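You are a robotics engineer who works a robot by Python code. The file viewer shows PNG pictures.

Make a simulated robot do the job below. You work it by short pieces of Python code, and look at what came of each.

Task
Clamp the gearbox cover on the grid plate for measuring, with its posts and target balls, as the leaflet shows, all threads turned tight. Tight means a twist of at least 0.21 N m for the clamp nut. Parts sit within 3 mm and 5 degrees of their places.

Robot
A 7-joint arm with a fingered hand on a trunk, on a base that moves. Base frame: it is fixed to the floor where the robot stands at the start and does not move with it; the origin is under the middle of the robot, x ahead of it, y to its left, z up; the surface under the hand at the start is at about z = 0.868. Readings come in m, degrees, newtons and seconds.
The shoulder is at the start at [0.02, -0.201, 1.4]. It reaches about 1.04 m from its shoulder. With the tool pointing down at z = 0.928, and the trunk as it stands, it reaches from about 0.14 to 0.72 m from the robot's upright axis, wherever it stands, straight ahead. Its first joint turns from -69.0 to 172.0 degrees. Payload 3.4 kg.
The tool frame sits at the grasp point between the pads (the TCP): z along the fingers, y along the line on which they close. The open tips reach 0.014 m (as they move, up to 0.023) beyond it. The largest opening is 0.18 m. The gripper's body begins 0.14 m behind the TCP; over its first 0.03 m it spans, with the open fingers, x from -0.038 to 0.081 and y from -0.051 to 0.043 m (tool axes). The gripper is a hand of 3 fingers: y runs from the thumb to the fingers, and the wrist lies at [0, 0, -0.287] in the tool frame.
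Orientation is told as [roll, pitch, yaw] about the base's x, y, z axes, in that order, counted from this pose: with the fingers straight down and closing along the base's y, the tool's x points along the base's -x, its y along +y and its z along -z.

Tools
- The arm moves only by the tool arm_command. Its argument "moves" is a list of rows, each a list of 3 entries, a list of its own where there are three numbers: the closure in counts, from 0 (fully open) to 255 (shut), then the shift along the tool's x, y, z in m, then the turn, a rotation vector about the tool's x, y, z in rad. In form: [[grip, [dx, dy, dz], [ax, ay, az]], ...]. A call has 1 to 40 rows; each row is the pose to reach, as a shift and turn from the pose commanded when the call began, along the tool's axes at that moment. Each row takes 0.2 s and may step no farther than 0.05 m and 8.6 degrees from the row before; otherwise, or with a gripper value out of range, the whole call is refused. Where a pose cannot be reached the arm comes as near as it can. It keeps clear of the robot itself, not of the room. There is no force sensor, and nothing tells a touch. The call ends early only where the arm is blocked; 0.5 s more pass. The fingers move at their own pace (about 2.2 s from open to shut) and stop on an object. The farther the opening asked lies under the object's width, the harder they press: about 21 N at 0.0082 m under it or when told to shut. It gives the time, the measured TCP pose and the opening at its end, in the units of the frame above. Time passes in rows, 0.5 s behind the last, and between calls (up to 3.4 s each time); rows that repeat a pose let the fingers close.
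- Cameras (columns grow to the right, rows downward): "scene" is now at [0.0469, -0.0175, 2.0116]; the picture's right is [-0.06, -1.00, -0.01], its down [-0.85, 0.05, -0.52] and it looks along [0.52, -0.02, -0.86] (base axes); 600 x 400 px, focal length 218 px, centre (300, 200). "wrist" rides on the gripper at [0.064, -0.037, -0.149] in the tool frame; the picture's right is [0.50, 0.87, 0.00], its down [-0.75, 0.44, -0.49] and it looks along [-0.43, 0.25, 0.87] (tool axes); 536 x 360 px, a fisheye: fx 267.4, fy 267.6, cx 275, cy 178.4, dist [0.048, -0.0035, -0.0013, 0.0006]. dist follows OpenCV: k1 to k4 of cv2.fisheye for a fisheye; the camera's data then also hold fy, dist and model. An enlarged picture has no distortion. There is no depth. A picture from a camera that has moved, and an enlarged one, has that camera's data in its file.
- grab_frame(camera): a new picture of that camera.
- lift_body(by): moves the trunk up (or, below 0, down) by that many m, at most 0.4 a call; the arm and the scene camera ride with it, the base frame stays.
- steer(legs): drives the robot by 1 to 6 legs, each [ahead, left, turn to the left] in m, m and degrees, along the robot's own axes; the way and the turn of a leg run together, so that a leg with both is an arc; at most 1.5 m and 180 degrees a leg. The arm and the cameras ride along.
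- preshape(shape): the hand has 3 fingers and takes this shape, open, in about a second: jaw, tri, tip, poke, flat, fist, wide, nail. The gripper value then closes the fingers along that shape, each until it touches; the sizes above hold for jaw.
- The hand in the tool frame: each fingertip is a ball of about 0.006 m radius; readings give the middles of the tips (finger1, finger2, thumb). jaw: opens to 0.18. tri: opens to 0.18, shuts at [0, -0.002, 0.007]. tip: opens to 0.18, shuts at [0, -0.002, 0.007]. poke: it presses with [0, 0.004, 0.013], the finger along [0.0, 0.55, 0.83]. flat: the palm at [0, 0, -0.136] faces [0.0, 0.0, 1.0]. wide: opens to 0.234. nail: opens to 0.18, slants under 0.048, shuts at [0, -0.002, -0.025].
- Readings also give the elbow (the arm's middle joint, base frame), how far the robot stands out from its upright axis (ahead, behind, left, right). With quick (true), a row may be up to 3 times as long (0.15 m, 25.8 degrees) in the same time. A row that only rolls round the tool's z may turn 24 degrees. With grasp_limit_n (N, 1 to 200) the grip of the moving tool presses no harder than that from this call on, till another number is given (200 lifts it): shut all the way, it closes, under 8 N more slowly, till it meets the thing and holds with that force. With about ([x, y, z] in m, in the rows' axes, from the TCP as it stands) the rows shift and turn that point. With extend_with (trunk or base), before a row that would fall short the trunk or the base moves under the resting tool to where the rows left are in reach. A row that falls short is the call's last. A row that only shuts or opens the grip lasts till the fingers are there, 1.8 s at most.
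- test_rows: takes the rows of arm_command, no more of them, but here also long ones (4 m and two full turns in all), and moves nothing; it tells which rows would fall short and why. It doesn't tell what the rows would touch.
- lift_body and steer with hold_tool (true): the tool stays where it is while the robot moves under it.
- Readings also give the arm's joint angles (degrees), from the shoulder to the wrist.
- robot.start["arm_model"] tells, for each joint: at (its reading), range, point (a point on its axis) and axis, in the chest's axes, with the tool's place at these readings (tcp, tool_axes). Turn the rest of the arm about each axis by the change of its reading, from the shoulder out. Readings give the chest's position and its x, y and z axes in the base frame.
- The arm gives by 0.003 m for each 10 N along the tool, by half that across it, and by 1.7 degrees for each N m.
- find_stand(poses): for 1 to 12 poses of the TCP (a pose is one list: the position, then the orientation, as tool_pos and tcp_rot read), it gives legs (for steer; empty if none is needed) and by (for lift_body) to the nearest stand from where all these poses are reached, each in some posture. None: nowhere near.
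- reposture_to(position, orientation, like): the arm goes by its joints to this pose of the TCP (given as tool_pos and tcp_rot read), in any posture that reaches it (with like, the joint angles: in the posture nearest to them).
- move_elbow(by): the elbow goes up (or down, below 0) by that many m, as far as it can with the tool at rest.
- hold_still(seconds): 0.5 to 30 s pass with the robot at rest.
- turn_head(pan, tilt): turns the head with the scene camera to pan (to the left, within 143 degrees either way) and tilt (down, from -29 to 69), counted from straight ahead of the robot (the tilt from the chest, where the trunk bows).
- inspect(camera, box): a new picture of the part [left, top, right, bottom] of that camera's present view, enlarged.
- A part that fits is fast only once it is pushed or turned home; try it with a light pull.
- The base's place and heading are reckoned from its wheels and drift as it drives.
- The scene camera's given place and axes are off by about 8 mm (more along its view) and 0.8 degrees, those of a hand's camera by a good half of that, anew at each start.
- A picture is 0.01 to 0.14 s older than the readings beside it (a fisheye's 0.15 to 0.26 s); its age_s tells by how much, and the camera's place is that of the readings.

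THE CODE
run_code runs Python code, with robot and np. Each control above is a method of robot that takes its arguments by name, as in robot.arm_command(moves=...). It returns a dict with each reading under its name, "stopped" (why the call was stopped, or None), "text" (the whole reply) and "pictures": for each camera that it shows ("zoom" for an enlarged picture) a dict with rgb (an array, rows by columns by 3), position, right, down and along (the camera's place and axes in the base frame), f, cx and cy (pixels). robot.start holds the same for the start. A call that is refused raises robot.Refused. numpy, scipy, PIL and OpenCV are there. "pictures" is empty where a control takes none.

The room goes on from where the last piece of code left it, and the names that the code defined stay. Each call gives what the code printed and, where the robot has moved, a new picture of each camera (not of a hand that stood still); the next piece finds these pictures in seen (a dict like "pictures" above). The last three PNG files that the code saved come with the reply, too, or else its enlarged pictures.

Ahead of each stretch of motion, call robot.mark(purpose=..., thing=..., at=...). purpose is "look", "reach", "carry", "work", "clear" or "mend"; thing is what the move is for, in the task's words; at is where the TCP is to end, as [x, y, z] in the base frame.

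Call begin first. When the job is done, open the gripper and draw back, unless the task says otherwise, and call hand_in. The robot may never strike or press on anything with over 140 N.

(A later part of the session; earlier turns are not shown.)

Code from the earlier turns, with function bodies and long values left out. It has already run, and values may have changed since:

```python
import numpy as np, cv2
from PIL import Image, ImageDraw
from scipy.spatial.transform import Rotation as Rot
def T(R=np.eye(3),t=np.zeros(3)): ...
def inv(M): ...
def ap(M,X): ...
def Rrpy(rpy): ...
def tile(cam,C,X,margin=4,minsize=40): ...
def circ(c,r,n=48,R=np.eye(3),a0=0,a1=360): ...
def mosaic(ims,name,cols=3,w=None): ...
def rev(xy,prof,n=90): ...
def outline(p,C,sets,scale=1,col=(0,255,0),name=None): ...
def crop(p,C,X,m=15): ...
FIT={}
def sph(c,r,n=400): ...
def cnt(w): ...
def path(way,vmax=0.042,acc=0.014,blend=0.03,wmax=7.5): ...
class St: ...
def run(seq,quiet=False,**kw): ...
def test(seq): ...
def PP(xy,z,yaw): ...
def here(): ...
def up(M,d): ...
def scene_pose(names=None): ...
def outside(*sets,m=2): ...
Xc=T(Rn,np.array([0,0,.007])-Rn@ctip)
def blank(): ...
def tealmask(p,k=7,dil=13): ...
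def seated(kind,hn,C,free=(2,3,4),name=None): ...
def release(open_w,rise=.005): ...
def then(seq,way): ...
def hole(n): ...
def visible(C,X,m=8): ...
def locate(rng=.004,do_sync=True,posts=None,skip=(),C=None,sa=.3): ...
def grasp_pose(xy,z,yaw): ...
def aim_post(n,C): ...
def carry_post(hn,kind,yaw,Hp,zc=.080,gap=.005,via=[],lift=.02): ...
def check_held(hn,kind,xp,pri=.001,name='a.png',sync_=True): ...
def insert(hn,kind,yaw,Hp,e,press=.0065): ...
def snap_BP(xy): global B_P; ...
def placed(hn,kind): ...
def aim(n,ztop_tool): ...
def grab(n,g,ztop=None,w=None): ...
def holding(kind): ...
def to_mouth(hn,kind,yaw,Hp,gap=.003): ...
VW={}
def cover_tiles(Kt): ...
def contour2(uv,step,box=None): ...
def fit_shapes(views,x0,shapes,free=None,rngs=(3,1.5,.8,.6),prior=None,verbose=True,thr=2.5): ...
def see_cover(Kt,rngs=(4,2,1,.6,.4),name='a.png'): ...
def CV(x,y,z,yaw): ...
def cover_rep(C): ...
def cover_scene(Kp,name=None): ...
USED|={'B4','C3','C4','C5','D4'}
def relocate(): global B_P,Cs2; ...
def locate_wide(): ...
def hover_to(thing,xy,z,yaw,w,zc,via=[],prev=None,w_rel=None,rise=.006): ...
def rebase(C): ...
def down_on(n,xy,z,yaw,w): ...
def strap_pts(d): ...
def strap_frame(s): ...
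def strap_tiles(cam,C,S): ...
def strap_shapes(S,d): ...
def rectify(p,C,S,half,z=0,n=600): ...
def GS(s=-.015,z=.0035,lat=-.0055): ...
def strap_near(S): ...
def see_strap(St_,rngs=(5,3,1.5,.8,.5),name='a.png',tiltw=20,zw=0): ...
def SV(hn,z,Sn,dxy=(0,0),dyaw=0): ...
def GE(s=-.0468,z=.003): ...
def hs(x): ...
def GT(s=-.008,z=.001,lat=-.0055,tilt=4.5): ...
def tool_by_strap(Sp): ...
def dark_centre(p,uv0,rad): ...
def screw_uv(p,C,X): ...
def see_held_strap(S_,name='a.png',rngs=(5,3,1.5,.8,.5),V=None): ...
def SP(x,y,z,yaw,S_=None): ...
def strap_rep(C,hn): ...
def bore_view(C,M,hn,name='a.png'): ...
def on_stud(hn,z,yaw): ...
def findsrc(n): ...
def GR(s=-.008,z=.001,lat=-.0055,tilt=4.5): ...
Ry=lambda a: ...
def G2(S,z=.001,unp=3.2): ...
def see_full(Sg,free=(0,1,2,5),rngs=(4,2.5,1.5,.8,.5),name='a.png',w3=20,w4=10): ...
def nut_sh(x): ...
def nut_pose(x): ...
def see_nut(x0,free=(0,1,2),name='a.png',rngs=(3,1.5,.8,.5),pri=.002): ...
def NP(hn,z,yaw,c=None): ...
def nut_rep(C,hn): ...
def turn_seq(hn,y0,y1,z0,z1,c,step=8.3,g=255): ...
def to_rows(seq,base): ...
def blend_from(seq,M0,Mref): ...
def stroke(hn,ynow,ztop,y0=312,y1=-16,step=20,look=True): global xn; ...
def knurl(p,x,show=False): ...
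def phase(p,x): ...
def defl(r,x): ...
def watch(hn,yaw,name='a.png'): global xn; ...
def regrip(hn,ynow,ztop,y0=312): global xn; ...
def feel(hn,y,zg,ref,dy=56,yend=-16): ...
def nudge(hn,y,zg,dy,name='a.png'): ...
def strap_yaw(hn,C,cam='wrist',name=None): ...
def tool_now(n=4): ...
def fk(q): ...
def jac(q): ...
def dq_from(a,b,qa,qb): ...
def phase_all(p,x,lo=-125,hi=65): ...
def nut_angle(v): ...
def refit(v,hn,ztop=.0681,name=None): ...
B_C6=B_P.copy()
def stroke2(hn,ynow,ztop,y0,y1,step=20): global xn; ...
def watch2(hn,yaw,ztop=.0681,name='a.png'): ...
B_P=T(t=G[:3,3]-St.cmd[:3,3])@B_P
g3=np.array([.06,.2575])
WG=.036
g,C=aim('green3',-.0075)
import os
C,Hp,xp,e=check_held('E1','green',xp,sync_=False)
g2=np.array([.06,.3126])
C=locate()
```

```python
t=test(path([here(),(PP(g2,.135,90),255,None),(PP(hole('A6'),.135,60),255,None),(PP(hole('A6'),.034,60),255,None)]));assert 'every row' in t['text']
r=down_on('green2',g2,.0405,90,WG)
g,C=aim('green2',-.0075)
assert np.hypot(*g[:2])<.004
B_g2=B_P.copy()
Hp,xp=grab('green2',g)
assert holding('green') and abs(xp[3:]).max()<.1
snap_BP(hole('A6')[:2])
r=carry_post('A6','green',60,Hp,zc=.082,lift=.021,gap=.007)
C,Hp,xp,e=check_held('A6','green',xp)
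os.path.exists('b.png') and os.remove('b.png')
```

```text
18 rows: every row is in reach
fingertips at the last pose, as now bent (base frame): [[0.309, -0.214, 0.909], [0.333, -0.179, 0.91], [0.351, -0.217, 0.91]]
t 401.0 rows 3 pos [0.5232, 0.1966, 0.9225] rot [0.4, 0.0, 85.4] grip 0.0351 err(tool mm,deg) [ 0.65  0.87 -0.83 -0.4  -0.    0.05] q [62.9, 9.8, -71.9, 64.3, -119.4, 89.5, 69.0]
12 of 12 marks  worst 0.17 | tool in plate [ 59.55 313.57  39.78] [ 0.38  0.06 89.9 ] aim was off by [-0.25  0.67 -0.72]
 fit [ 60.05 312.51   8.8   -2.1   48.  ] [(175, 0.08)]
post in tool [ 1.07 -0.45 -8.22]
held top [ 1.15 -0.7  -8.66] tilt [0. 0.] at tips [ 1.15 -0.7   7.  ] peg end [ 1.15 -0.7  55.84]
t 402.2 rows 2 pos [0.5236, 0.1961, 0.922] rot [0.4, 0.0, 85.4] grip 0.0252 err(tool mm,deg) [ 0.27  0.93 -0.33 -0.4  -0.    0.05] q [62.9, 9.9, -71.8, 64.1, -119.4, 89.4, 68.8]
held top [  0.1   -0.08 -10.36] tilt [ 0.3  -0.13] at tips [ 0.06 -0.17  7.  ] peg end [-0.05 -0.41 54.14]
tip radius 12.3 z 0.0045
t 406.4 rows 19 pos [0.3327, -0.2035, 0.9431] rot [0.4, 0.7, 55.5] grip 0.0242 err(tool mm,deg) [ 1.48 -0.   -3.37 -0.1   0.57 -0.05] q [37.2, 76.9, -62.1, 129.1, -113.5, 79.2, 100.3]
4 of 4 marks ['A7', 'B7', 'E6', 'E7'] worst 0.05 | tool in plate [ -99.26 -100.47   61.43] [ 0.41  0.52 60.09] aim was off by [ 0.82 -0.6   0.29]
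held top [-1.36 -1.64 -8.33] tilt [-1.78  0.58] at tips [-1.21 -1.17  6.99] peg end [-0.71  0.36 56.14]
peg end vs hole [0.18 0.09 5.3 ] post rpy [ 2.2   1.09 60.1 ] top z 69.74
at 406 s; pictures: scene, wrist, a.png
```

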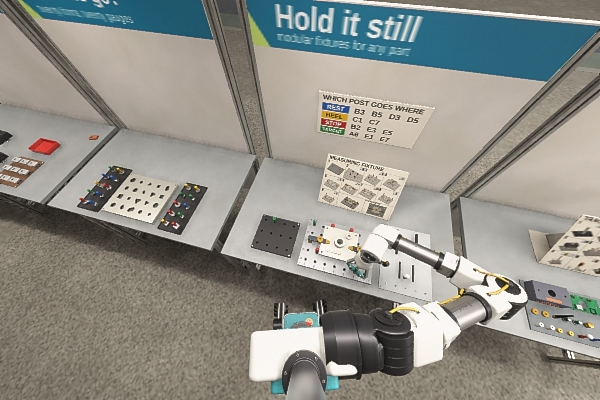

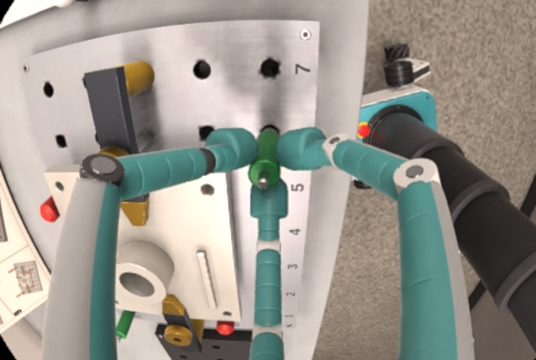

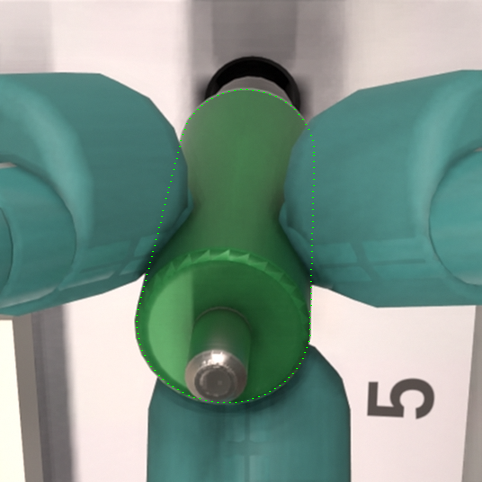

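```python
r=to_mouth('A6','green',60,Hp,.003)
C,Hp,xp,e=check_held('A6','green',xp)
assert np.hypot(*e[:2])<.002
B_A6=B_P.copy()
r=insert('A6','green',60,Hp,e,press=.006)
C,Hp,xp,e=check_held('A6','green',xp,sync_=False)
```

```text
t 407.1 rows 1 pos [0.3298, -0.2038, 0.9398] rot [-1.5, -0.5, 55.6] grip 0.0242 err(tool mm,deg) [ 2.1  -0.14 -2.41 -0.28  0.07 -0.15] q [36.4, 77.4, -62.5, 131.2, -116.7, 78.3, 102.6]
4 of 4 marks ['A7', 'B7', 'E6', 'E7'] worst 0.08 | tool in plate [-101.08  -99.88   56.6 ] [-1.16 -0.21 60.06] aim was off by [ 0.76  0.53 -2.51]
held top [-1.38 -1.65 -8.31] tilt [-1.81  0.6 ] at tips [-1.22 -1.16  6.99] peg end [-0.7   0.39 56.15]
peg end vs hole [0.01 0.54 0.46] post rpy [ 0.65  0.39 60.06] top z 64.95
t 409.0 rows 7 pos [0.33, -0.2037, 0.9226] rot [-1.6, -0.7, 55.6] grip 0.024 err(tool mm,deg) [ 1.01 -0.75 -6.16 -0.21 -0.1  -0.14] q [34.7, 76.6, -63.4, 129.8, -119.0, 76.4, 102.5]
4 of 4 marks ['A7', 'B7', 'E6', 'E7'] worst 0.02 | tool in plate [-102.41  -99.88   38.81] [-1.69 -0.64 60.08] aim [-101.84 -100.43   35.63]
held top [-2.14 -1.94 -8.32] tilt [-1.51  0.93] at tips [-1.89 -1.53  6.99] peg end [-1.09 -0.24 56.15]
peg end vs hole [  0.08   0.67 -17.29] post rpy [-0.18  0.29 60.06] top z 47.21
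at 409 s; pictures: scene, wrist, a.png
```

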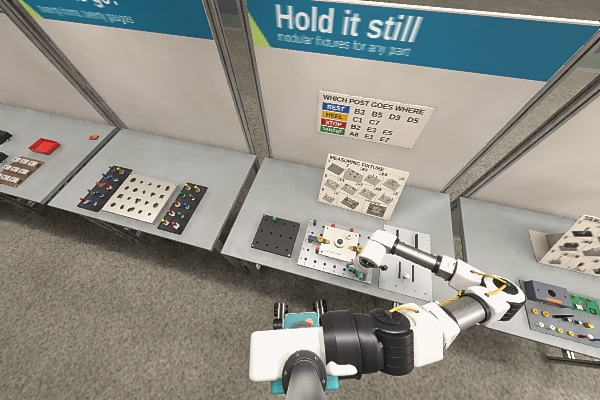

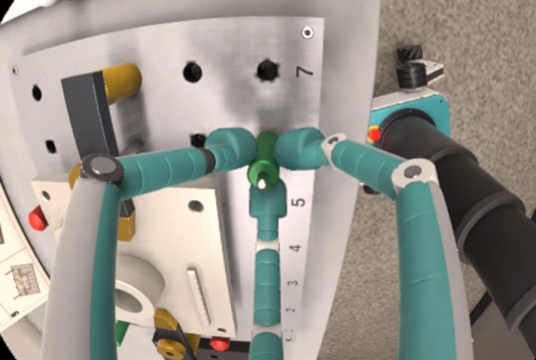

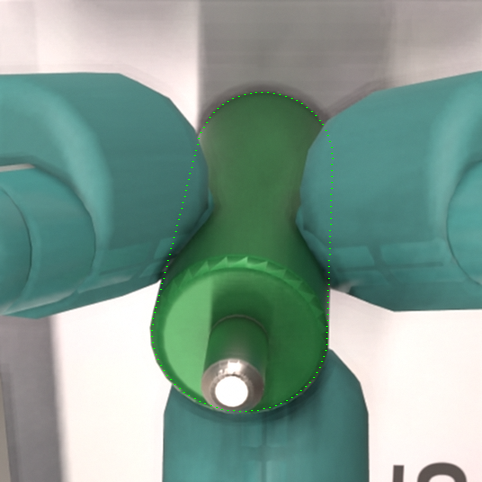

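```python
placed('A6','green');USED.discard('R22');g1=np.array([.06,.3676])
r=hover_to('target post',g1,.072,85,WG,.098,prev='target post',w_rel=WG,rise=.004)
C=locate();x=aim_post('green1',C);blank()
```

```text
t 414.8 rows 17 pos [0.5262, 0.2479, 0.9525] rot [0.2, 0.2, 80.2] grip 0.0365 err(tool mm,deg) [ 3.8   1.9   1.39 -0.2   0.2   0.25] q [65.7, 1.7, -68.7, 55.8, -121.5, 92.1, 72.8]
11 of 11 marks  worst 0.07 | tool in plate [ 60.16 366.67  72.  ] [ 0.29  0.39 84.72] aim was off by [ 0.33 -1.25  0.  ]
 fit [ 60.07 367.52   8.8   -2.1   48.  ] [(173, 0.07)]
post in tool [-1.01  0.05 24.  ]
at 415 s; pictures: scene, wrist, a.png
```

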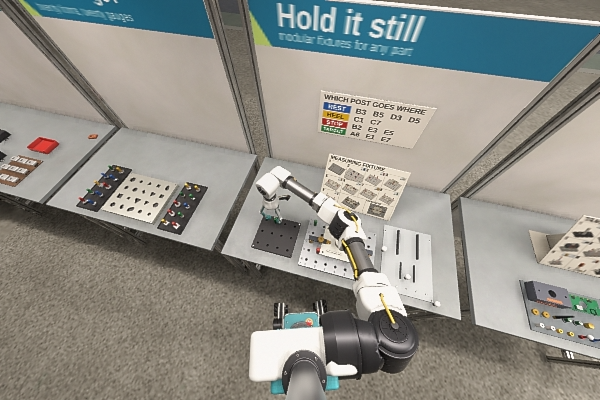

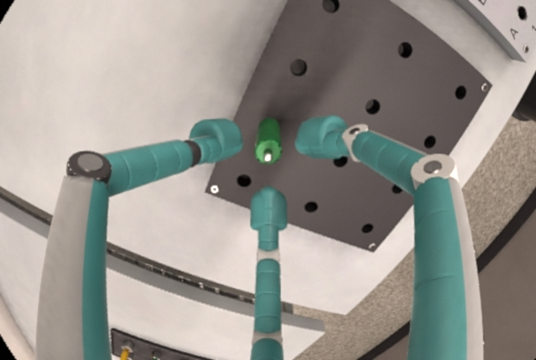

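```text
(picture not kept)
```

```python
r=down_on('green1',g1,.041,85,WG)
g,C=aim('green1',-.0075)
assert np.hypot(*g[:2])<.004
Hp,xp=grab('green1',g)
assert holding('green') and abs(xp[3:]).max()<.1
snap_BP(hole('E7')[:2])
r=carry_post('E7','green',90,Hp,zc=.078,lift=.021,gap=.007)
C,Hp,xp,e=check_held('E7','green',xp)
os.path.exists('b.png') and os.remove('b.png')
```

```text
t 415.9 rows 3 pos [0.5282, 0.2505, 0.9243] rot [0.1, 0.1, 80.2] grip 0.0365 err(tool mm,deg) [ 2.12 -0.08 -1.41 -0.1   0.1   0.25] q [64.1, 0.7, -69.6, 52.8, -122.6, 89.0, 71.7]
11 of 11 marks  worst 0.05 | tool in plate [ 60.   368.22  41.03] [ 0.06  0.25 84.72] aim was off by [0.17 0.3  0.03]
 fit [ 60.04 367.52   8.8   -2.1   48.  ] [(176, 0.07)]
post in tool [ 0.72 -0.1  -6.97]
held top [ 0.33 -0.04 -6.36] tilt [0. 0.] at tips [ 0.33 -0.04  7.  ] peg end [ 0.33 -0.04 58.14]
t 417.3 rows 2 pos [0.5279, 0.2502, 0.9236] rot [0.1, 0.1, 80.2] grip 0.0222 err(tool mm,deg) [ 2.44  0.01 -0.71 -0.1   0.1   0.25] q [64.1, 0.7, -69.6, 52.8, -122.5, 89.1, 71.6]
held top [-0.2  -2.39 -7.12] tilt [-2.04  1.3 ] at tips [ 0.12 -1.89  6.99] peg end [ 1.26 -0.09 57.33]
tip radius 12.1 z 0.0053
t 422.0 rows 21 pos [0.5265, -0.2695, 0.9473] rot [-1.9, -1.2, 85.3] grip 0.0222 err(tool mm,deg) [ 2.1   1.5  -1.56 -0.14  0.11  0.17] q [45.9, 71.7, -59.3, 97.3, -105.0, 77.8, 42.1]
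4 of 4 marks ['E6', 'E5', 'E3', 'E1'] worst 0.28 | tool in plate [  98.62 -149.46   62.93] [-2.17 -1.44 89.86] aim was off by [ 0.76  0.58 -1.37]
held top [-1.03 -2.44 -6.02] tilt [-1.32  1.25] at tips [-0.74 -2.14  6.99] peg end [ 0.38 -0.96 58.45]
peg end vs hole [1.79 1.63 4.56] post rpy [-0.85 -0.2  89.83] top z 69.06
at 422 s; pictures: scene, wrist, a.png
```

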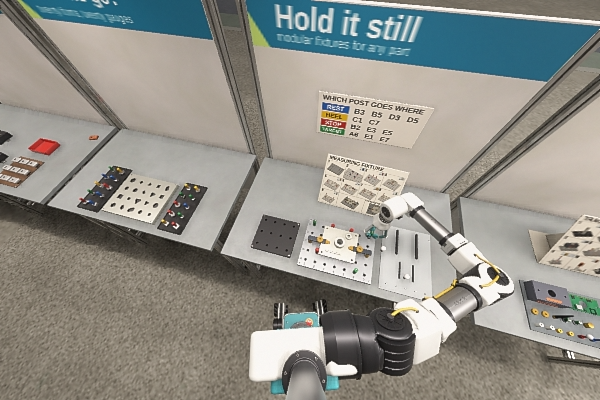

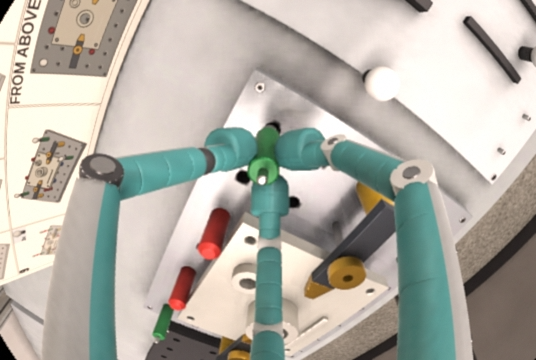

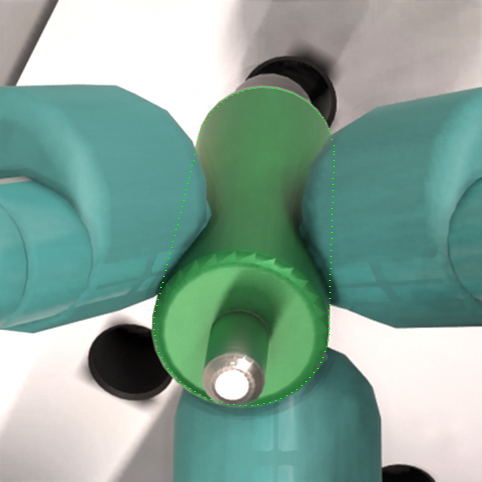

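```python
r=to_mouth('E7','green',90,Hp,.0035)
C,Hp,xp,e=check_held('E7','green',xp)
p=tile('wrist',C,circ(hole('E7'),.013,12),minsize=24);outline(p,C,[circ(hole('E7'),.0062,60)],name='b.png')
```

```text
t 422.6 rows 1 pos [0.5276, -0.2711, 0.9462] rot [-1.4, -1.2, 85.4] grip 0.0229 err(tool mm,deg) [ 2.18 -0.63 -1.41  0.08  0.05  0.06] q [45.9, 71.7, -59.3, 96.8, -104.7, 78.1, 41.5]
3 of 3 marks ['E6', 'E5', 'E3'] worst 0.02 | tool in plate [  99.56 -150.25   62.38] [-1.39 -1.16 90.  ] aim was off by [1.86 0.64 0.47]
held top [-1.2  -2.9  -6.01] tilt [-1.67  1.45] at tips [-0.87 -2.52  6.99] peg end [ 0.43 -1.02 58.44]
peg end vs hole [1.99 0.5  3.99] post rpy [ 0.28  0.28 89.98] top z 68.49
at 423 s; pictures: scene, wrist, a.png, b.png
```

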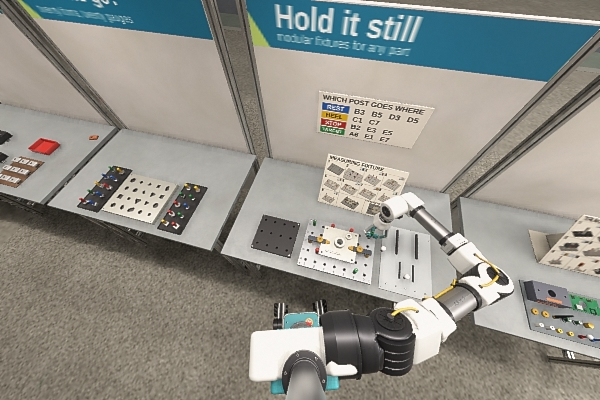

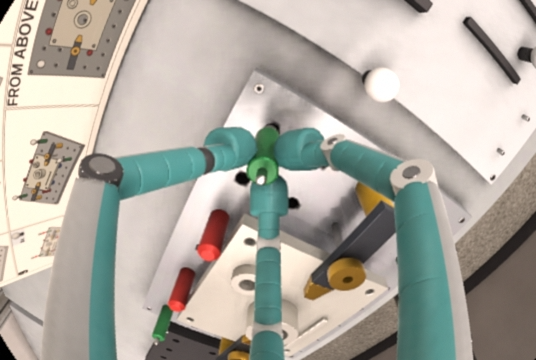

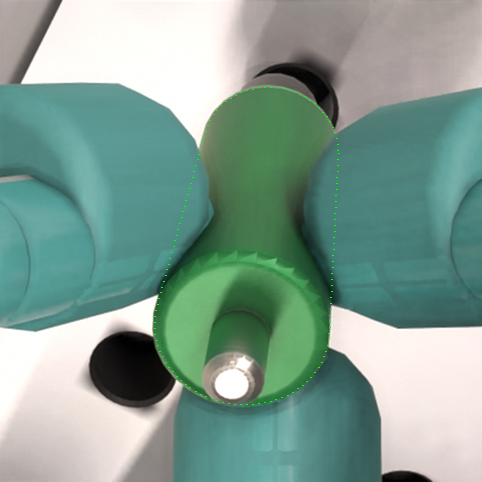

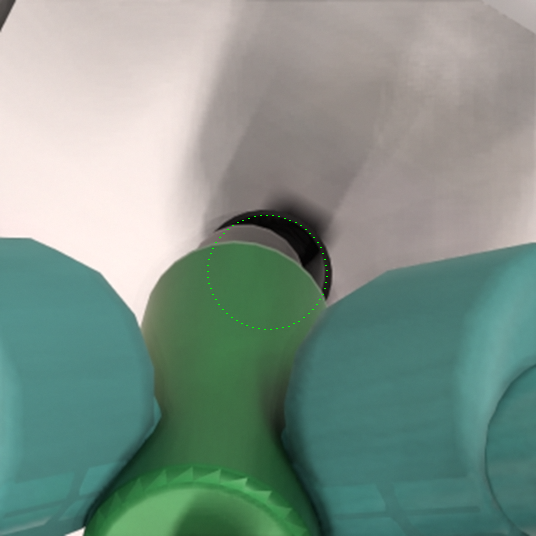

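```python
r=to_mouth('E7','green',90,Hp,.003)
C,Hp,xp,e=check_held('E7','green',xp,name='b.png')
assert np.hypot(*e[:2])<.0016
B_E7=B_P.copy()
r=insert('E7','green',90,Hp,e,press=.006)
C,Hp,xp,e=check_held('E7','green',xp,sync_=False)
```

```text
t 423.2 rows 1 pos [0.5234, -0.2731, 0.9458] rot [-1.4, -1.2, 85.4] grip 0.0229 err(tool mm,deg) [ 3.69  1.09 -2.11 -0.27  0.25  0.06] q [45.6, 72.0, -59.4, 97.2, -104.7, 77.8, 41.7]
3 of 3 marks ['E6', 'E5', 'E3'] worst 0.07 | tool in plate [  97.36 -152.09   61.3 ] [-1.54 -1.14 89.96] aim was off by [ 0.09 -1.04 -0.08]
held top [-1.26 -2.84 -6.06] tilt [-1.65  1.56] at tips [-0.9  -2.47  6.99] peg end [ 0.5  -0.98 58.38]
peg end vs hole [-0.09 -1.44  2.96] post rpy [ 0.12  0.43 89.94] top z 67.46
t 424.9 rows 7 pos [0.5248, -0.2701, 0.9263] rot [-1.2, -1.6, 85.4] grip 0.023 err(tool mm,deg) [ 1.48 -0.22 -5.99 -0.45 -0.03  0.07] q [44.0, 71.1, -59.9, 95.5, -105.1, 75.3, 41.0]
4 of 5 marks ['D6', 'E6', 'E5', 'E1'] worst 0.08 | tool in plate [  95.94 -151.49   42.02] [-1.37 -1.77 89.83] aim [  97.33 -151.09   37.82]
held top [-1.13 -3.6  -6.13] tilt [-1.36  0.52] at tips [-1.01 -3.29  7.  ] peg end [-0.55 -2.06 58.35]
peg end vs hole [ -0.6    0.84 -16.22] post rpy [-0.01 -1.25 89.83] top z 48.27
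at 425 s; pictures: scene, wrist, b.png, a.png
```

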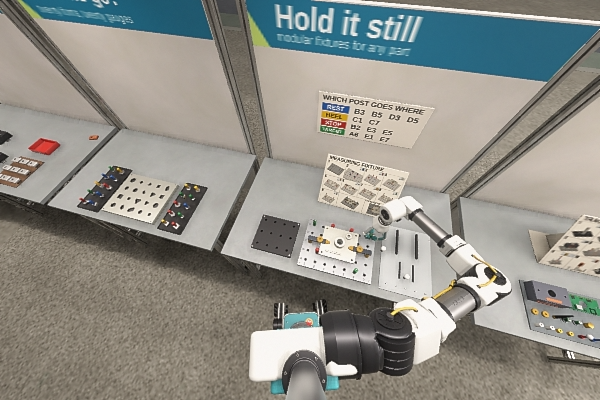

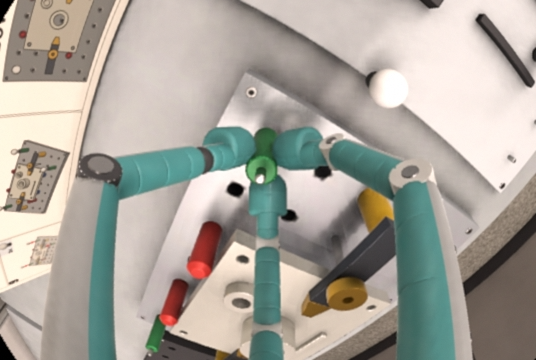

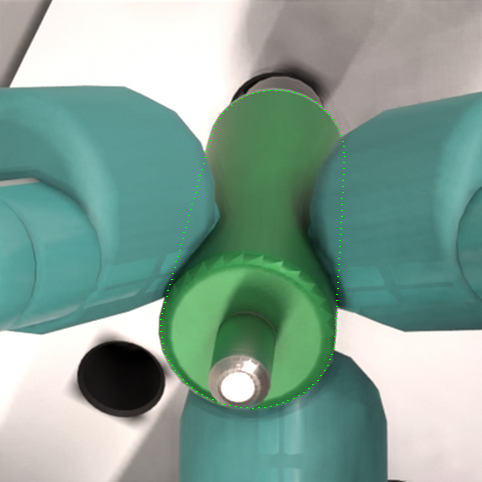

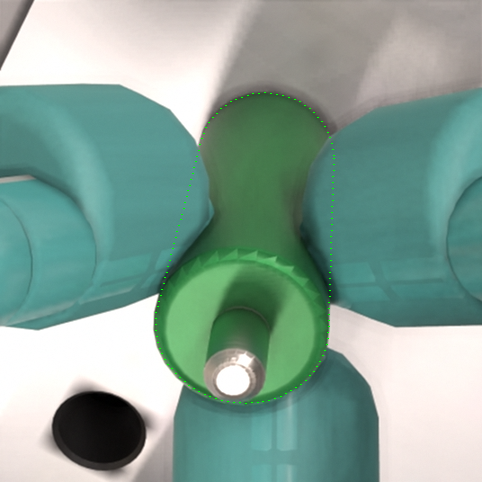

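```python
placed('E7','green');USED.discard('R21')
b1=FIT['ball1'][:3]
X=rev(b1[:2],[(.02,-.018),(.02,.032)],12);p=tile('wrist',C,X)
im1=outline(p,C,[sph(b1,.0125),rev(b1[:2],[(.007,-.0135),(.007,.003)],30)])
Cs=scene_pose();ims=[im1]
for n in('ball1','ball2','ball3'):
    b=FIT[n][:3];X=rev(b[:2],[(.022,b[2]-.032),(.022,b[2]+.015)],12);q=crop(tile('scene',Cs,X,minsize=30),Cs,X,10)
    ims.append(outline(q,Cs,[sph(b,.0125)],scale=500/q['rgb'].shape[1]))
mosaic(ims,'a.png',cols=4,w=400)
Image.fromarray(robot.inspect(camera='wrist',box=[0,0,120,230])['pictures']['zoom']['rgb']).save('b.png')
print([k for k in VW.keys()])
Image.fromarray(robot.inspect(camera='scene',box=[315,150,415,225])['pictures']['zoom']['rgb']).save('c.png')
```

```text
scene 15 0.11 [-1.02 -1.18 -1.65  0.02 -0.08  0.02]
['strap2', 'strap1', 'cover', 'ball1', 'ball3', 'nut1', 'nut2']
at 425 s; pictures: a.png, b.png, c.png
```

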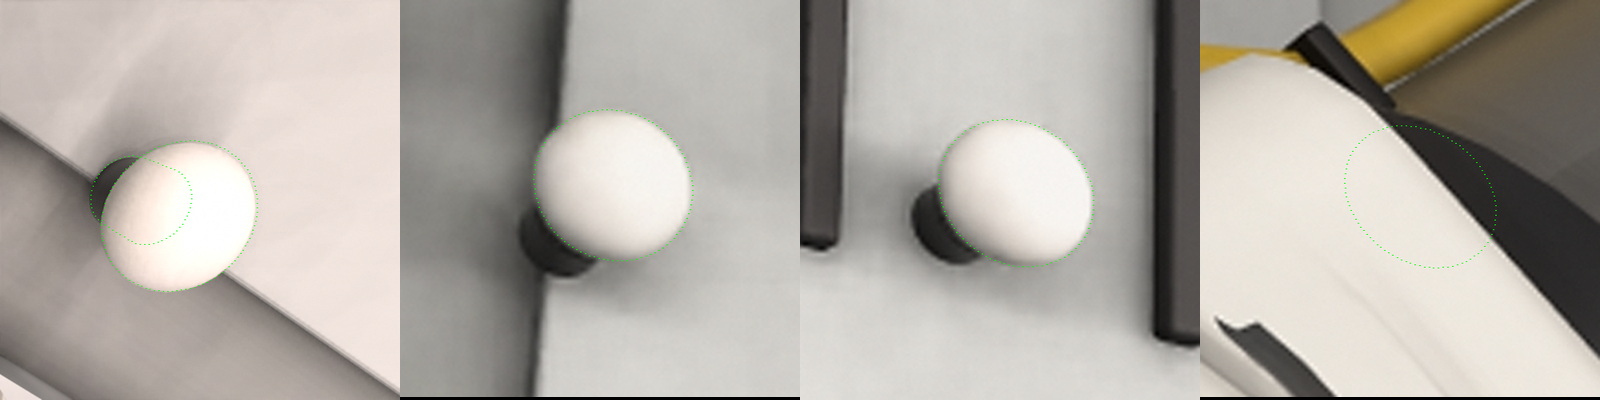

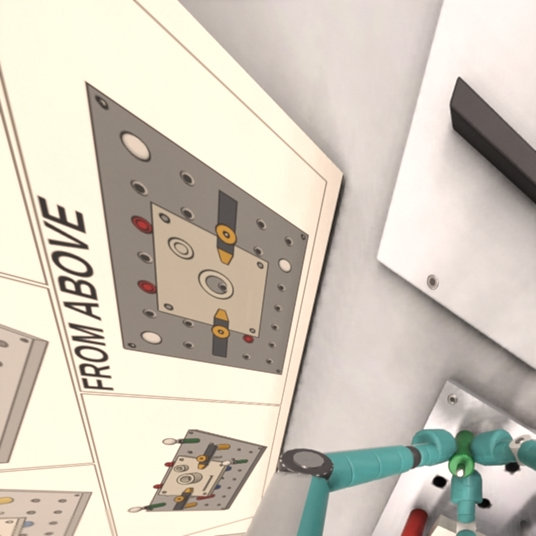

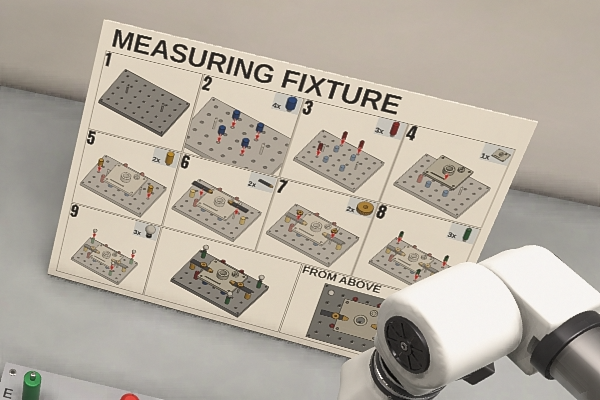

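```python
WB=.039;RB=.0125;LS=.0287;RS=.007
s=release(WG,.004);M0_=s[-1][0];B_P=B_C6@T(t=[0,0,0]);B_P=T(B_P[:3,:3],(B_C6[:3,3]+B_E7[:3,3])/2)
robot.mark(purpose='clear',thing='target post',at=up(M0_,.04)[:3,3].tolist())
seq=then(s,[(up(M0_,.02),cnt(WG),.018,0),(up(M0_,.042),cnt(WG),None,.012),(grasp_pose(b1[:2],.075,64),cnt(WB),None,.012),(grasp_pose(b1[:2],.052,60),cnt(WB),.02)])
t=test(seq);assert 'every row' in t['text']
run(seq[:2],quiet=True)
robot.mark(purpose='reach',thing='target ball',at=grasp_pose(b1[:2],.022,60)[:3,3].tolist())
r=run(seq[2:]);print(r['fingertips'])
C=locate()
def ball_pose(x): return T(Rot.from_rotvec([x[3],x[4],0]).as_matrix(),x[:3])
def ball_sh(x):
    M=ball_pose(x);rs=x[5] if len(x)>5 else RS;rb=x[6] if len(x)>6 else RB
    S_=sph(x[:3],rb,1500);K=ap(M,rev([0,0],[(rs,.008),(rs,LS-.0004),(rs-.0004,LS)],48))
    return [(S_,'col'),(K,'dark',outside(S_,m=5))]
def see_ball(x0,free=(0,1,2,3,4),rngs=(3,1.5,.8,.5),pri=.002,name='a.png',wt=3):
    x0=np.array(x0,float)
    p=tealmask(tile('wrist',Xc,ap(ball_pose(x0),rev([0,0],[(.016,-.014),(.012,.034)],12))),7,17)
    x=fit_shapes([(p,Xc)],x0,ball_sh,free=free,rngs=rngs,prior=lambda z:[(z[2]-x0[2])/pri*.5,(z[3]-x0[3])*wt,(z[4]-x0[4])*wt],thr=1.5)
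    M=ball_pose(x);print('ball in tool',(x[:3]*1e3).round(2),'tilt',np.degrees(x[3:5]).round(1),'mouth',(ap(M,[0,0,LS])*1e3).round(2))
    if name: outline(p,Xc,ball_sh(x),scale=1.1,name=name)
    St.pb=p;return x
Mt=C@inv(Xc);Rv=Rot.from_matrix(Mt[:3,:3].T@Rrpy([0,0,60])).as_rotvec()
xb=see_ball([*ap(inv(Mt),b1),Rv[0],Rv[1],RS,RB],free=(0,1,5,6));print(ap(Mt,xb[:3])*1e3)
```

```text
11 rows: every row is in reach
fingertips at the last pose, as now bent (base frame): [[0.466, -0.345, 0.931], [0.476, -0.33, 0.931], [0.486, -0.349, 0.931]]
t 428.9 rows 9 pos [0.4733, -0.3418, 0.9363] rot [0.3, 0.1, 55.3] grip 0.0398 err(tool mm,deg) [ 3.44  0.03 -2.08 -0.3   0.1   0.15] q [38.5, 82.9, -59.5, 100.9, -100.1, 71.0, 66.9]
[[0.0216, 0.0128, 0.0071], [-0.0222, 0.0127, 0.0068], [-0.0001, -0.0258, 0.0075]]
7 of 7 marks ['A5', 'B7', 'B6', 'E6', 'E5', 'C7', 'E7'] worst 0.19 | tool in plate [  51.62 -226.13   54.7 ] [ 0.33  0.05 60.04] aim was off by [-2.07  0.03  2.7 ]
 fit [-0.68 -2.26 39.47  5.69 -0.91 -8.95 12.34] [(156, 0.04)]
ball in tool [-0.68 -2.26 39.47] tilt [ 0.3 -0.1] mouth [-0.71 -2.42 68.17]
[  53.7061 -226.588    15.2133]
at 429 s; pictures: scene, wrist, a.png
```

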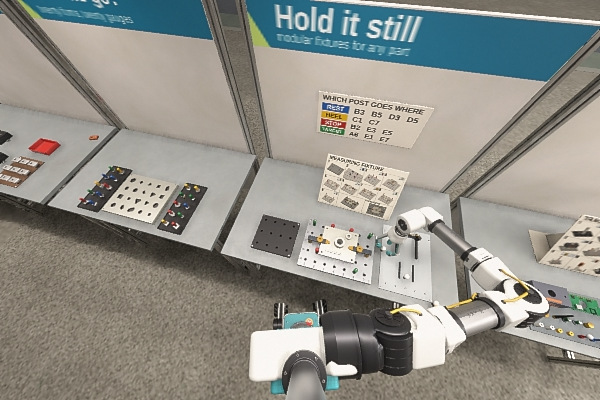

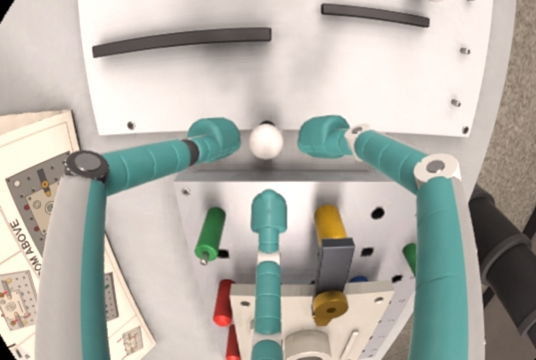

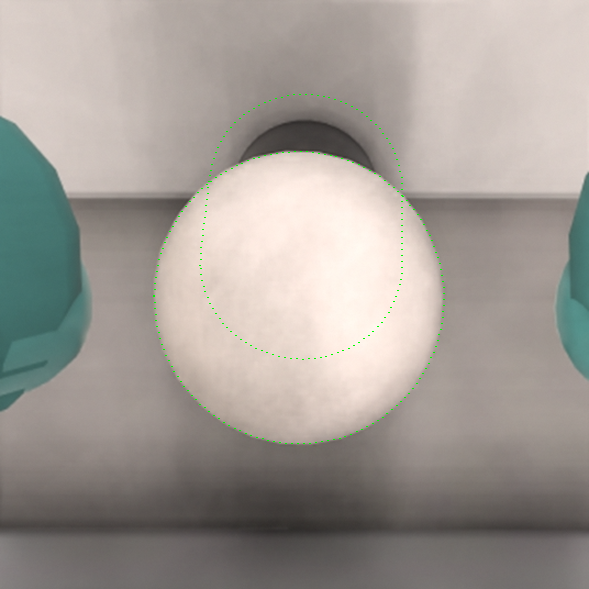

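```python
RB=.01238
def ball_sh(x):
    M=ball_pose(x);rs=x[5] if len(x)>5 else RS;rb=x[6] if len(x)>6 else RB
    S_=sph(x[:3],rb,1500);K=ap(M,rev([0,0],[(rs,.008),(rs,LS-.0004),(rs-.0004,LS)],48))
    return [(S_,'col'),(K,'gray',outside(S_,m=5))]
xb=see_ball([*ap(inv(Mt),b1),Rv[0],Rv[1],RS,RB],free=(0,1,5),rngs=(1.5,.8,.5),name='b.png');RS=xb[5];print(RS)
assert .006<RS<.008
b1=ap(Mt,xb[:3]);G=grasp_pose(b1[:2],b1[2]+.0065,60)
r=run([(up(G,d),cnt(WB)) for d in (.026,.017,.008,.002,0)]);print(r['fingertips'])
C=locate(do_sync=False);Mt=C@inv(Xc)
xb=see_ball([*ap(inv(Mt),b1),0,0])
```

```text
fit [-0.68 -2.23 39.47  5.69 -0.91  7.   12.38] [(156, 0.04), (31, 0.02)]
ball in tool [-0.68 -2.23 39.47] tilt [ 0.3 -0.1] mouth [-0.71 -2.39 68.17]
0.007002078586491587
t 430.2 rows 5 pos [0.4752, -0.3423, 0.9034] rot [0.3, 0.1, 55.5] grip 0.0398 err(tool mm,deg) [ 3.72 -0.01 -2.17 -0.3   0.1  -0.05] q [36.5, 80.4, -60.7, 97.8, -101.8, 68.0, 66.2]
[[0.0216, 0.0128, 0.0071], [-0.0222, 0.0127, 0.0068], [-0.0001, -0.0258, 0.0075]]
6 of 6 marks ['A5', 'B6', 'B7', 'E6', 'C7', 'E7'] worst 0.12 | tool in plate [  53.99 -226.39   20.99] [ 0.31 -0.03 59.89] aim [  53.66 -226.22   21.71]
 fit [0.43 0.18 5.74 5.09 1.58] [(151, 0.03), (39, 0.01)]
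ball in tool [0.43 0.18 5.74] tilt [0.3 0.1] mouth [ 0.48  0.04 34.44]
at 430 s; pictures: scene, wrist, b.png, a.png
```

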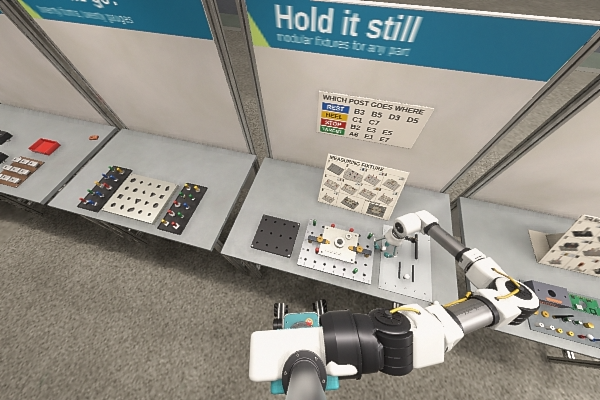

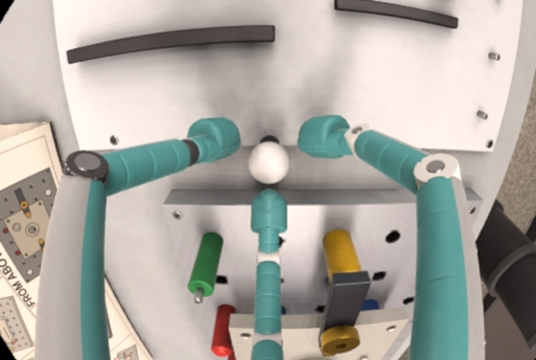

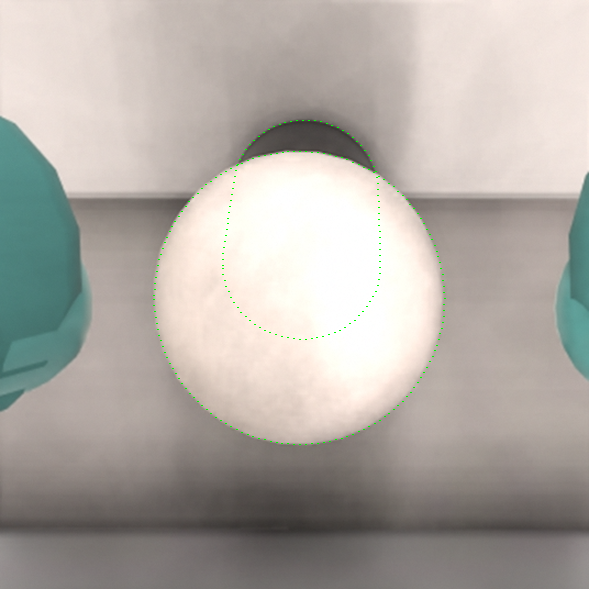

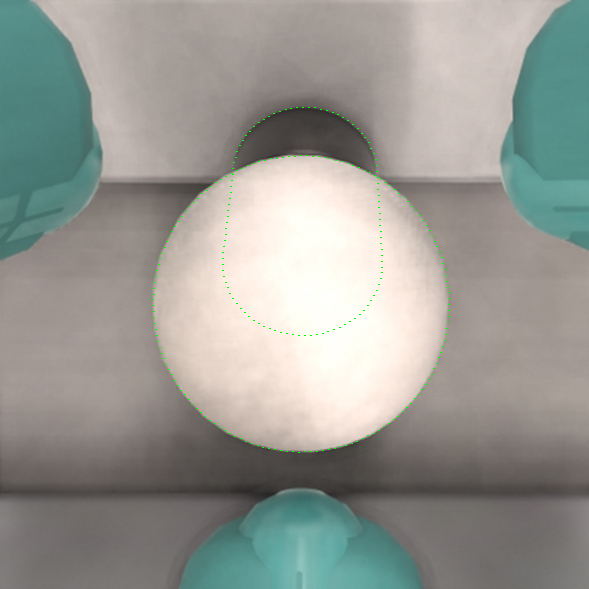

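```python
G=St.cmd.copy()
r=run([(G,255)]);print(r['fingertips'])
xb=see_ball(xb,name='b.png')
robot.mark(purpose='carry',thing='target ball',at=PP(hole('E7'),.085,90)[:3,3].tolist())
r=run([(up(G,d),255) for d in (.003,.009,.019,.032)]);print(r['fingertips'])
xb=see_ball(xb)
```

```text
t 431.6 rows 1 pos [0.4751, -0.3424, 0.9034] rot [0.2, 0.1, 55.5] grip 0.0243 err(tool mm,deg) [ 3.86  0.02 -2.17 -0.2   0.1  -0.05] q [36.5, 80.4, -60.7, 97.8, -101.8, 68.0, 66.3]
[[0.0133, 0.0093, 0.0052], [-0.0135, 0.0093, 0.0057], [0.0012, -0.0134, 0.005]]
 fit [ 0.6   1.11  2.57 23.25 -1.01] [(67, 0.03), (40, 0.01)]
ball in tool [0.6  1.11 2.57] tilt [ 1.3 -0.1] mouth [ 0.57  0.44 31.26]
t 432.9 rows 4 pos [0.4759, -0.3405, 0.9348] rot [0.2, 0.1, 55.5] grip 0.0247 err(tool mm,deg) [ 1.84  0.43 -1.57 -0.2   0.1  -0.05] q [38.1, 82.5, -59.0, 100.3, -100.2, 71.1, 66.6]
[[0.0133, 0.0093, 0.0052], [-0.0135, 0.0093, 0.0057], [0.0012, -0.0134, 0.005]]
 fit [ 0.6   1.37  2.33 35.49 -2.48] [(62, 0.03), (41, 0.02)]
ball in tool [0.6  1.37 2.33] tilt [ 2.  -0.1] mouth [ 0.53  0.35 31.01]
at 433 s; pictures: scene, wrist, b.png, a.png
```

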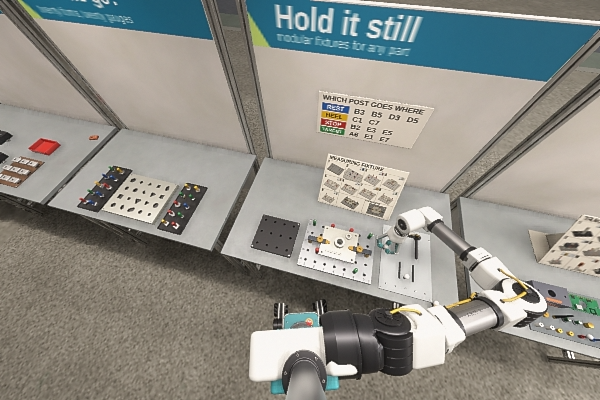

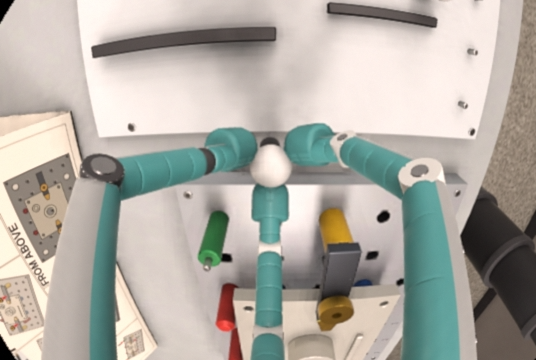

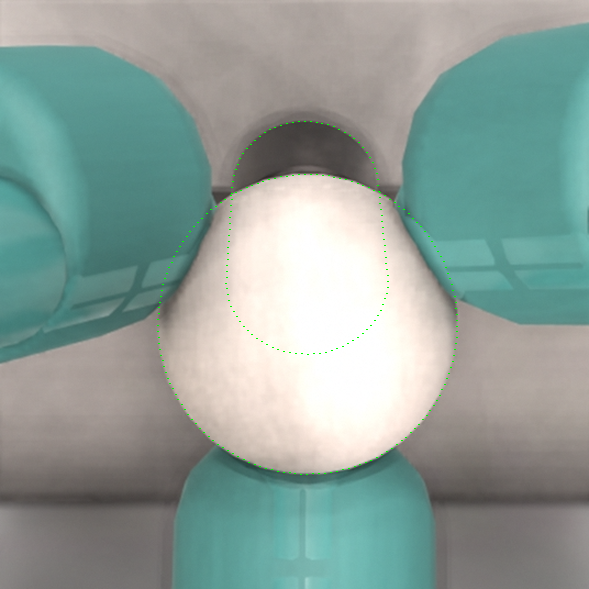

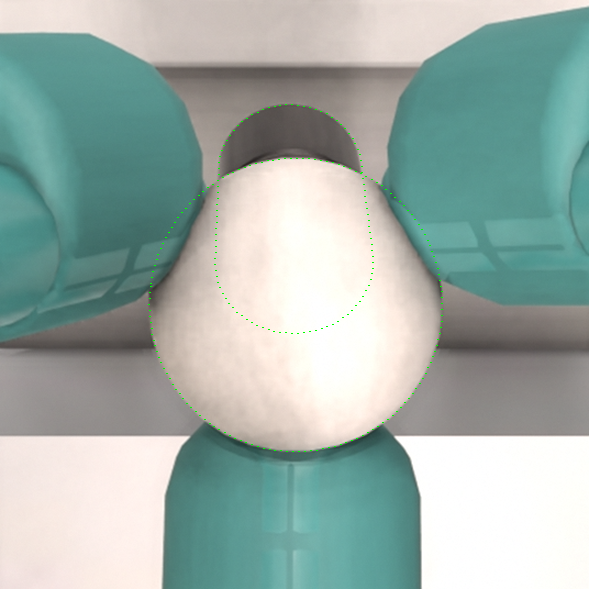

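```python
B_b1=B_P.copy()
C=locate(do_sync=False);Cs=scene_pose()
def pin_fit(hn,views,name='a.png',free=(0,1,2,3,4),x0=None):
    "post standing in hole hn: top centre offset x,y, shoulder height, pin height, pin radius"
    h=hole(hn)
    def sh(x):
        ax=np.array([x[0],x[1],x[2]]);R=Rot.align_vectors([ax/np.linalg.norm(ax)],[[0,0,1]])[0].as_matrix();M=T(R,h+[0,0,x[2]-.05])
        Bd=ap(M,rev([0,0],[(.00892,0),(.00892,.0493),(.0082,.05)],48));Pn=ap(M,rev([0,0],[(x[4],.05),(x[4],.05+x[3]-.0012),(x[4]-.0012,.05+x[3])],36))
        return [(Bd,'green',outside(Pn,m=4)),(Pn,'col',outside(Bd,m=3))]
    V=[(tealmask(tile(cam,c,rev(h[:2],[(.012,-.003),(.012,.064)],12),minsize=30),5,11),c) for cam,c in views]
    x=fit_shapes(V,[0,0,.05,.010,.003] if x0 is None else x0,sh,free=free,rngs=(2,1.2,.8,.5),thr=1.5)
    if name: mosaic([outline(p,c,sh(x)) for p,c in V],name,cols=len(V),w=520)
    return x
xpin=pin_fit('E7',[('wrist',C),('scene',Cs)])
```

```text
6 of 6 marks ['B7', 'B6', 'E6', 'E5', 'C7', 'E7'] worst 0.11 | tool in plate [  54.99 -225.88   49.55] [ 0.09  0.16 59.93] aim [  53.66 -226.22   53.71]
scene 15 0.09 [-3.31 -0.97  1.9   0.03  0.01 -0.  ]
 fit [-0.25 -0.46 50.2  10.47  2.93] [(209, 0.13), (23, 0.06), (150, 0.36)]
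at 433 s; pictures: a.png
```

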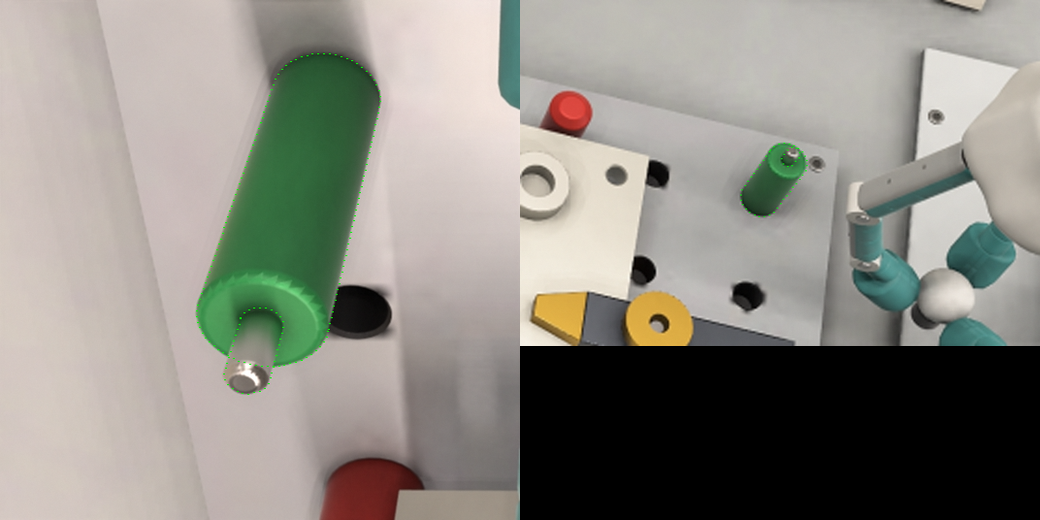

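```python
ZP=.0605
def BP_(hn,zm,yaw,x=None):
    x=xb if x is None else x
    return PP(hole(hn),zm+LS,yaw)@inv(ball_pose(x))
def ball_rep(C,hn):
    M=C@inv(Xc)@ball_pose(xb);e=ap(M,[0,0,LS])-hole(hn);print('socket mouth vs post',(e*1e3).round(2),'ball',((M[:3,3]-hole(hn))*1e3).round(2),'lean',np.degrees(-M[:2,2]).round(1));return M,e
def pin_view(C,hn,M,name='b.png'):
    h=hole(hn);p=tealmask(tile('wrist',C,rev(h[:2],[(.012,.040),(.012,.075)],12),minsize=30))
    outline(p,C,[rev(h[:2],[(.00892,.0),(.00892,.0495)],60),circ(h+[0,0,.05],.00892,60),rev(h[:2],[(.003,.05),(.003,ZP-.0012),(.0018,ZP)],40),ap(M,circ([0,0,LS],RS,50))],name=name,scale=1.1)
B_P=T(B_P[:3,:3],B_E7[:3,3]*.5+B_C6[:3,3]*.5)
top=BP_('E7',.076,60);M1=top.copy();M1[:2,3]=St.cmd[:2,3]*.85+top[:2,3]*.15
seq=path([here(),(M1,255,None,.025),(top,255,None,.008),(BP_('E7',.0665,60),255,.008)],vmax=.03,acc=.010)
t=test(seq);assert 'every row' in t['text']
r=run(seq);print(r['fingertips'])
C=locate();xb=see_ball(xb);M,e=ball_rep(C,'E7');pin_view(C,'E7',M)
```

```text
8 rows: every row is in reach
fingertips at the last pose, as now bent (base frame): [[0.513, -0.274, 0.976], [0.528, -0.252, 0.976], [0.539, -0.277, 0.976]]
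t 435.0 rows 8 pos [0.5274, -0.2688, 0.983] rot [2.2, 0.1, 55.4] grip 0.0246 err(tool mm,deg) [ 2.36  0.47 -3.29 -0.17 -0.04  0.05] q [48.7, 70.7, -57.1, 95.4, -101.7, 85.5, 70.1]
[[0.0133, 0.0093, 0.0052], [-0.0135, 0.0093, 0.0057], [0.0012, -0.0134, 0.005]]
5 of 5 marks ['A7', 'B7', 'D7', 'A6', 'E7'] worst 0.06 | tool in plate [  99.89 -149.08   99.33] [ 1.9   0.63 59.88] aim was off by [-1.67  1.13  1.86]
 fit [ 0.6   1.45  2.36 32.06 -3.19] [(64, 0.02), (18, 0.03)]
ball in tool [0.6  1.45 2.36] tilt [ 1.8 -0.2] mouth [ 0.51  0.53 31.05]
socket mouth vs post [-1.88  0.97 68.33] ball [-1.74  1.15 97.03] lean [0.3 0.4]
at 435 s; pictures: scene, wrist, a.png, b.png
```

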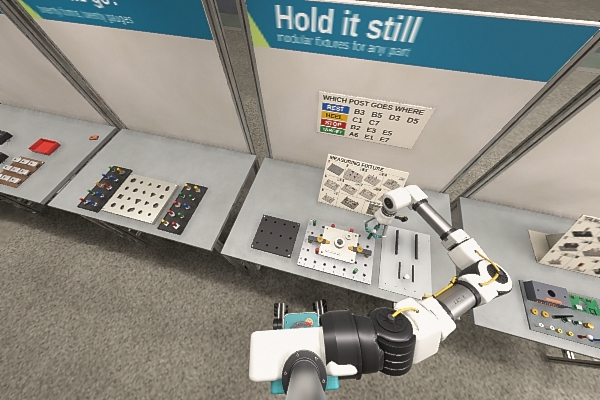

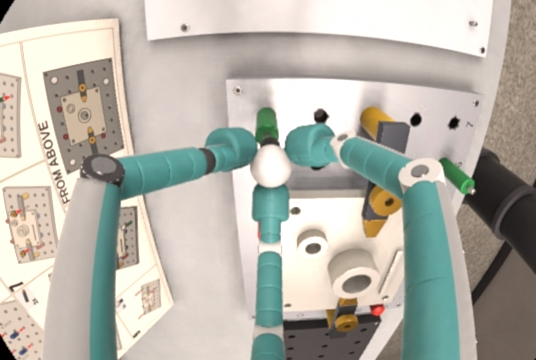

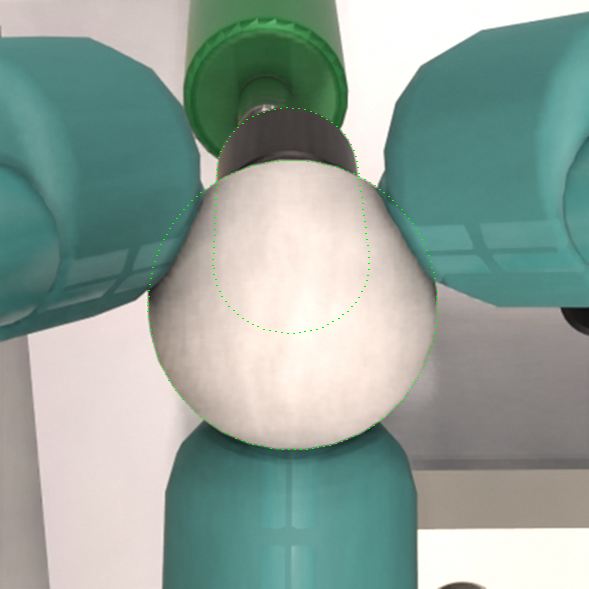

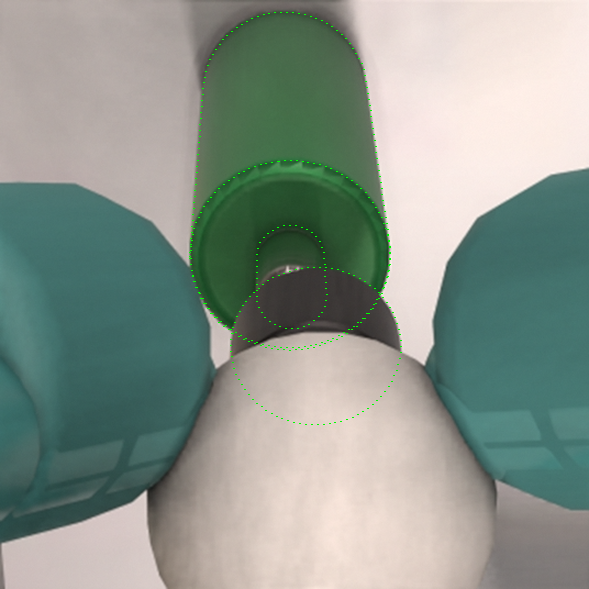

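```python
def ball_sh(x):
    M=ball_pose(x);rs=x[5] if len(x)>5 else RS;rb=x[6] if len(x)>6 else RB
    S_=sph(x[:3],rb,1500);K=ap(M,rev([0,0],[(rs,.008),(rs,LS-.0004),(rs-.0004,LS)],48))
    return [(S_,'col'),(K,'col',outside(S_,m=6))]
r=run([(BP_('E7',z,60),255) for z in(.0655,.0635)])
C=locate(do_sync=False);xb=see_ball(xb,rngs=(1,.6,.4),name=None);M,e=ball_rep(C,'E7');pin_view(C,'E7',M)
```

```text
t 436.0 rows 2 pos [0.5291, -0.2701, 0.9776] rot [2.1, 0.2, 55.4] grip 0.0242 err(tool mm,deg) [ 2.33  0.38 -2.71 -0.26  0.02  0.05] q [48.3, 70.4, -57.3, 94.6, -101.9, 84.9, 69.6]
5 of 5 marks ['A7', 'B7', 'D7', 'A6', 'E7'] worst 0.14 | tool in plate [ 102.06 -149.93   94.54] [ 1.74  0.56 59.9 ] aim [ 101.62 -150.24   94.51]
 fit [ 0.53  1.4   2.38 31.22  0.21] [(65, 0.02), (41, 0.02)]
ball in tool [0.53 1.4  2.38] tilt [1.8 0. ] mouth [ 0.54  0.5  31.07]
socket mouth vs post [ 0.39  0.07 63.51] ball [ 0.51  0.33 92.21] lean [0.2 0.5]
at 436 s; pictures: scene, wrist, b.png
```

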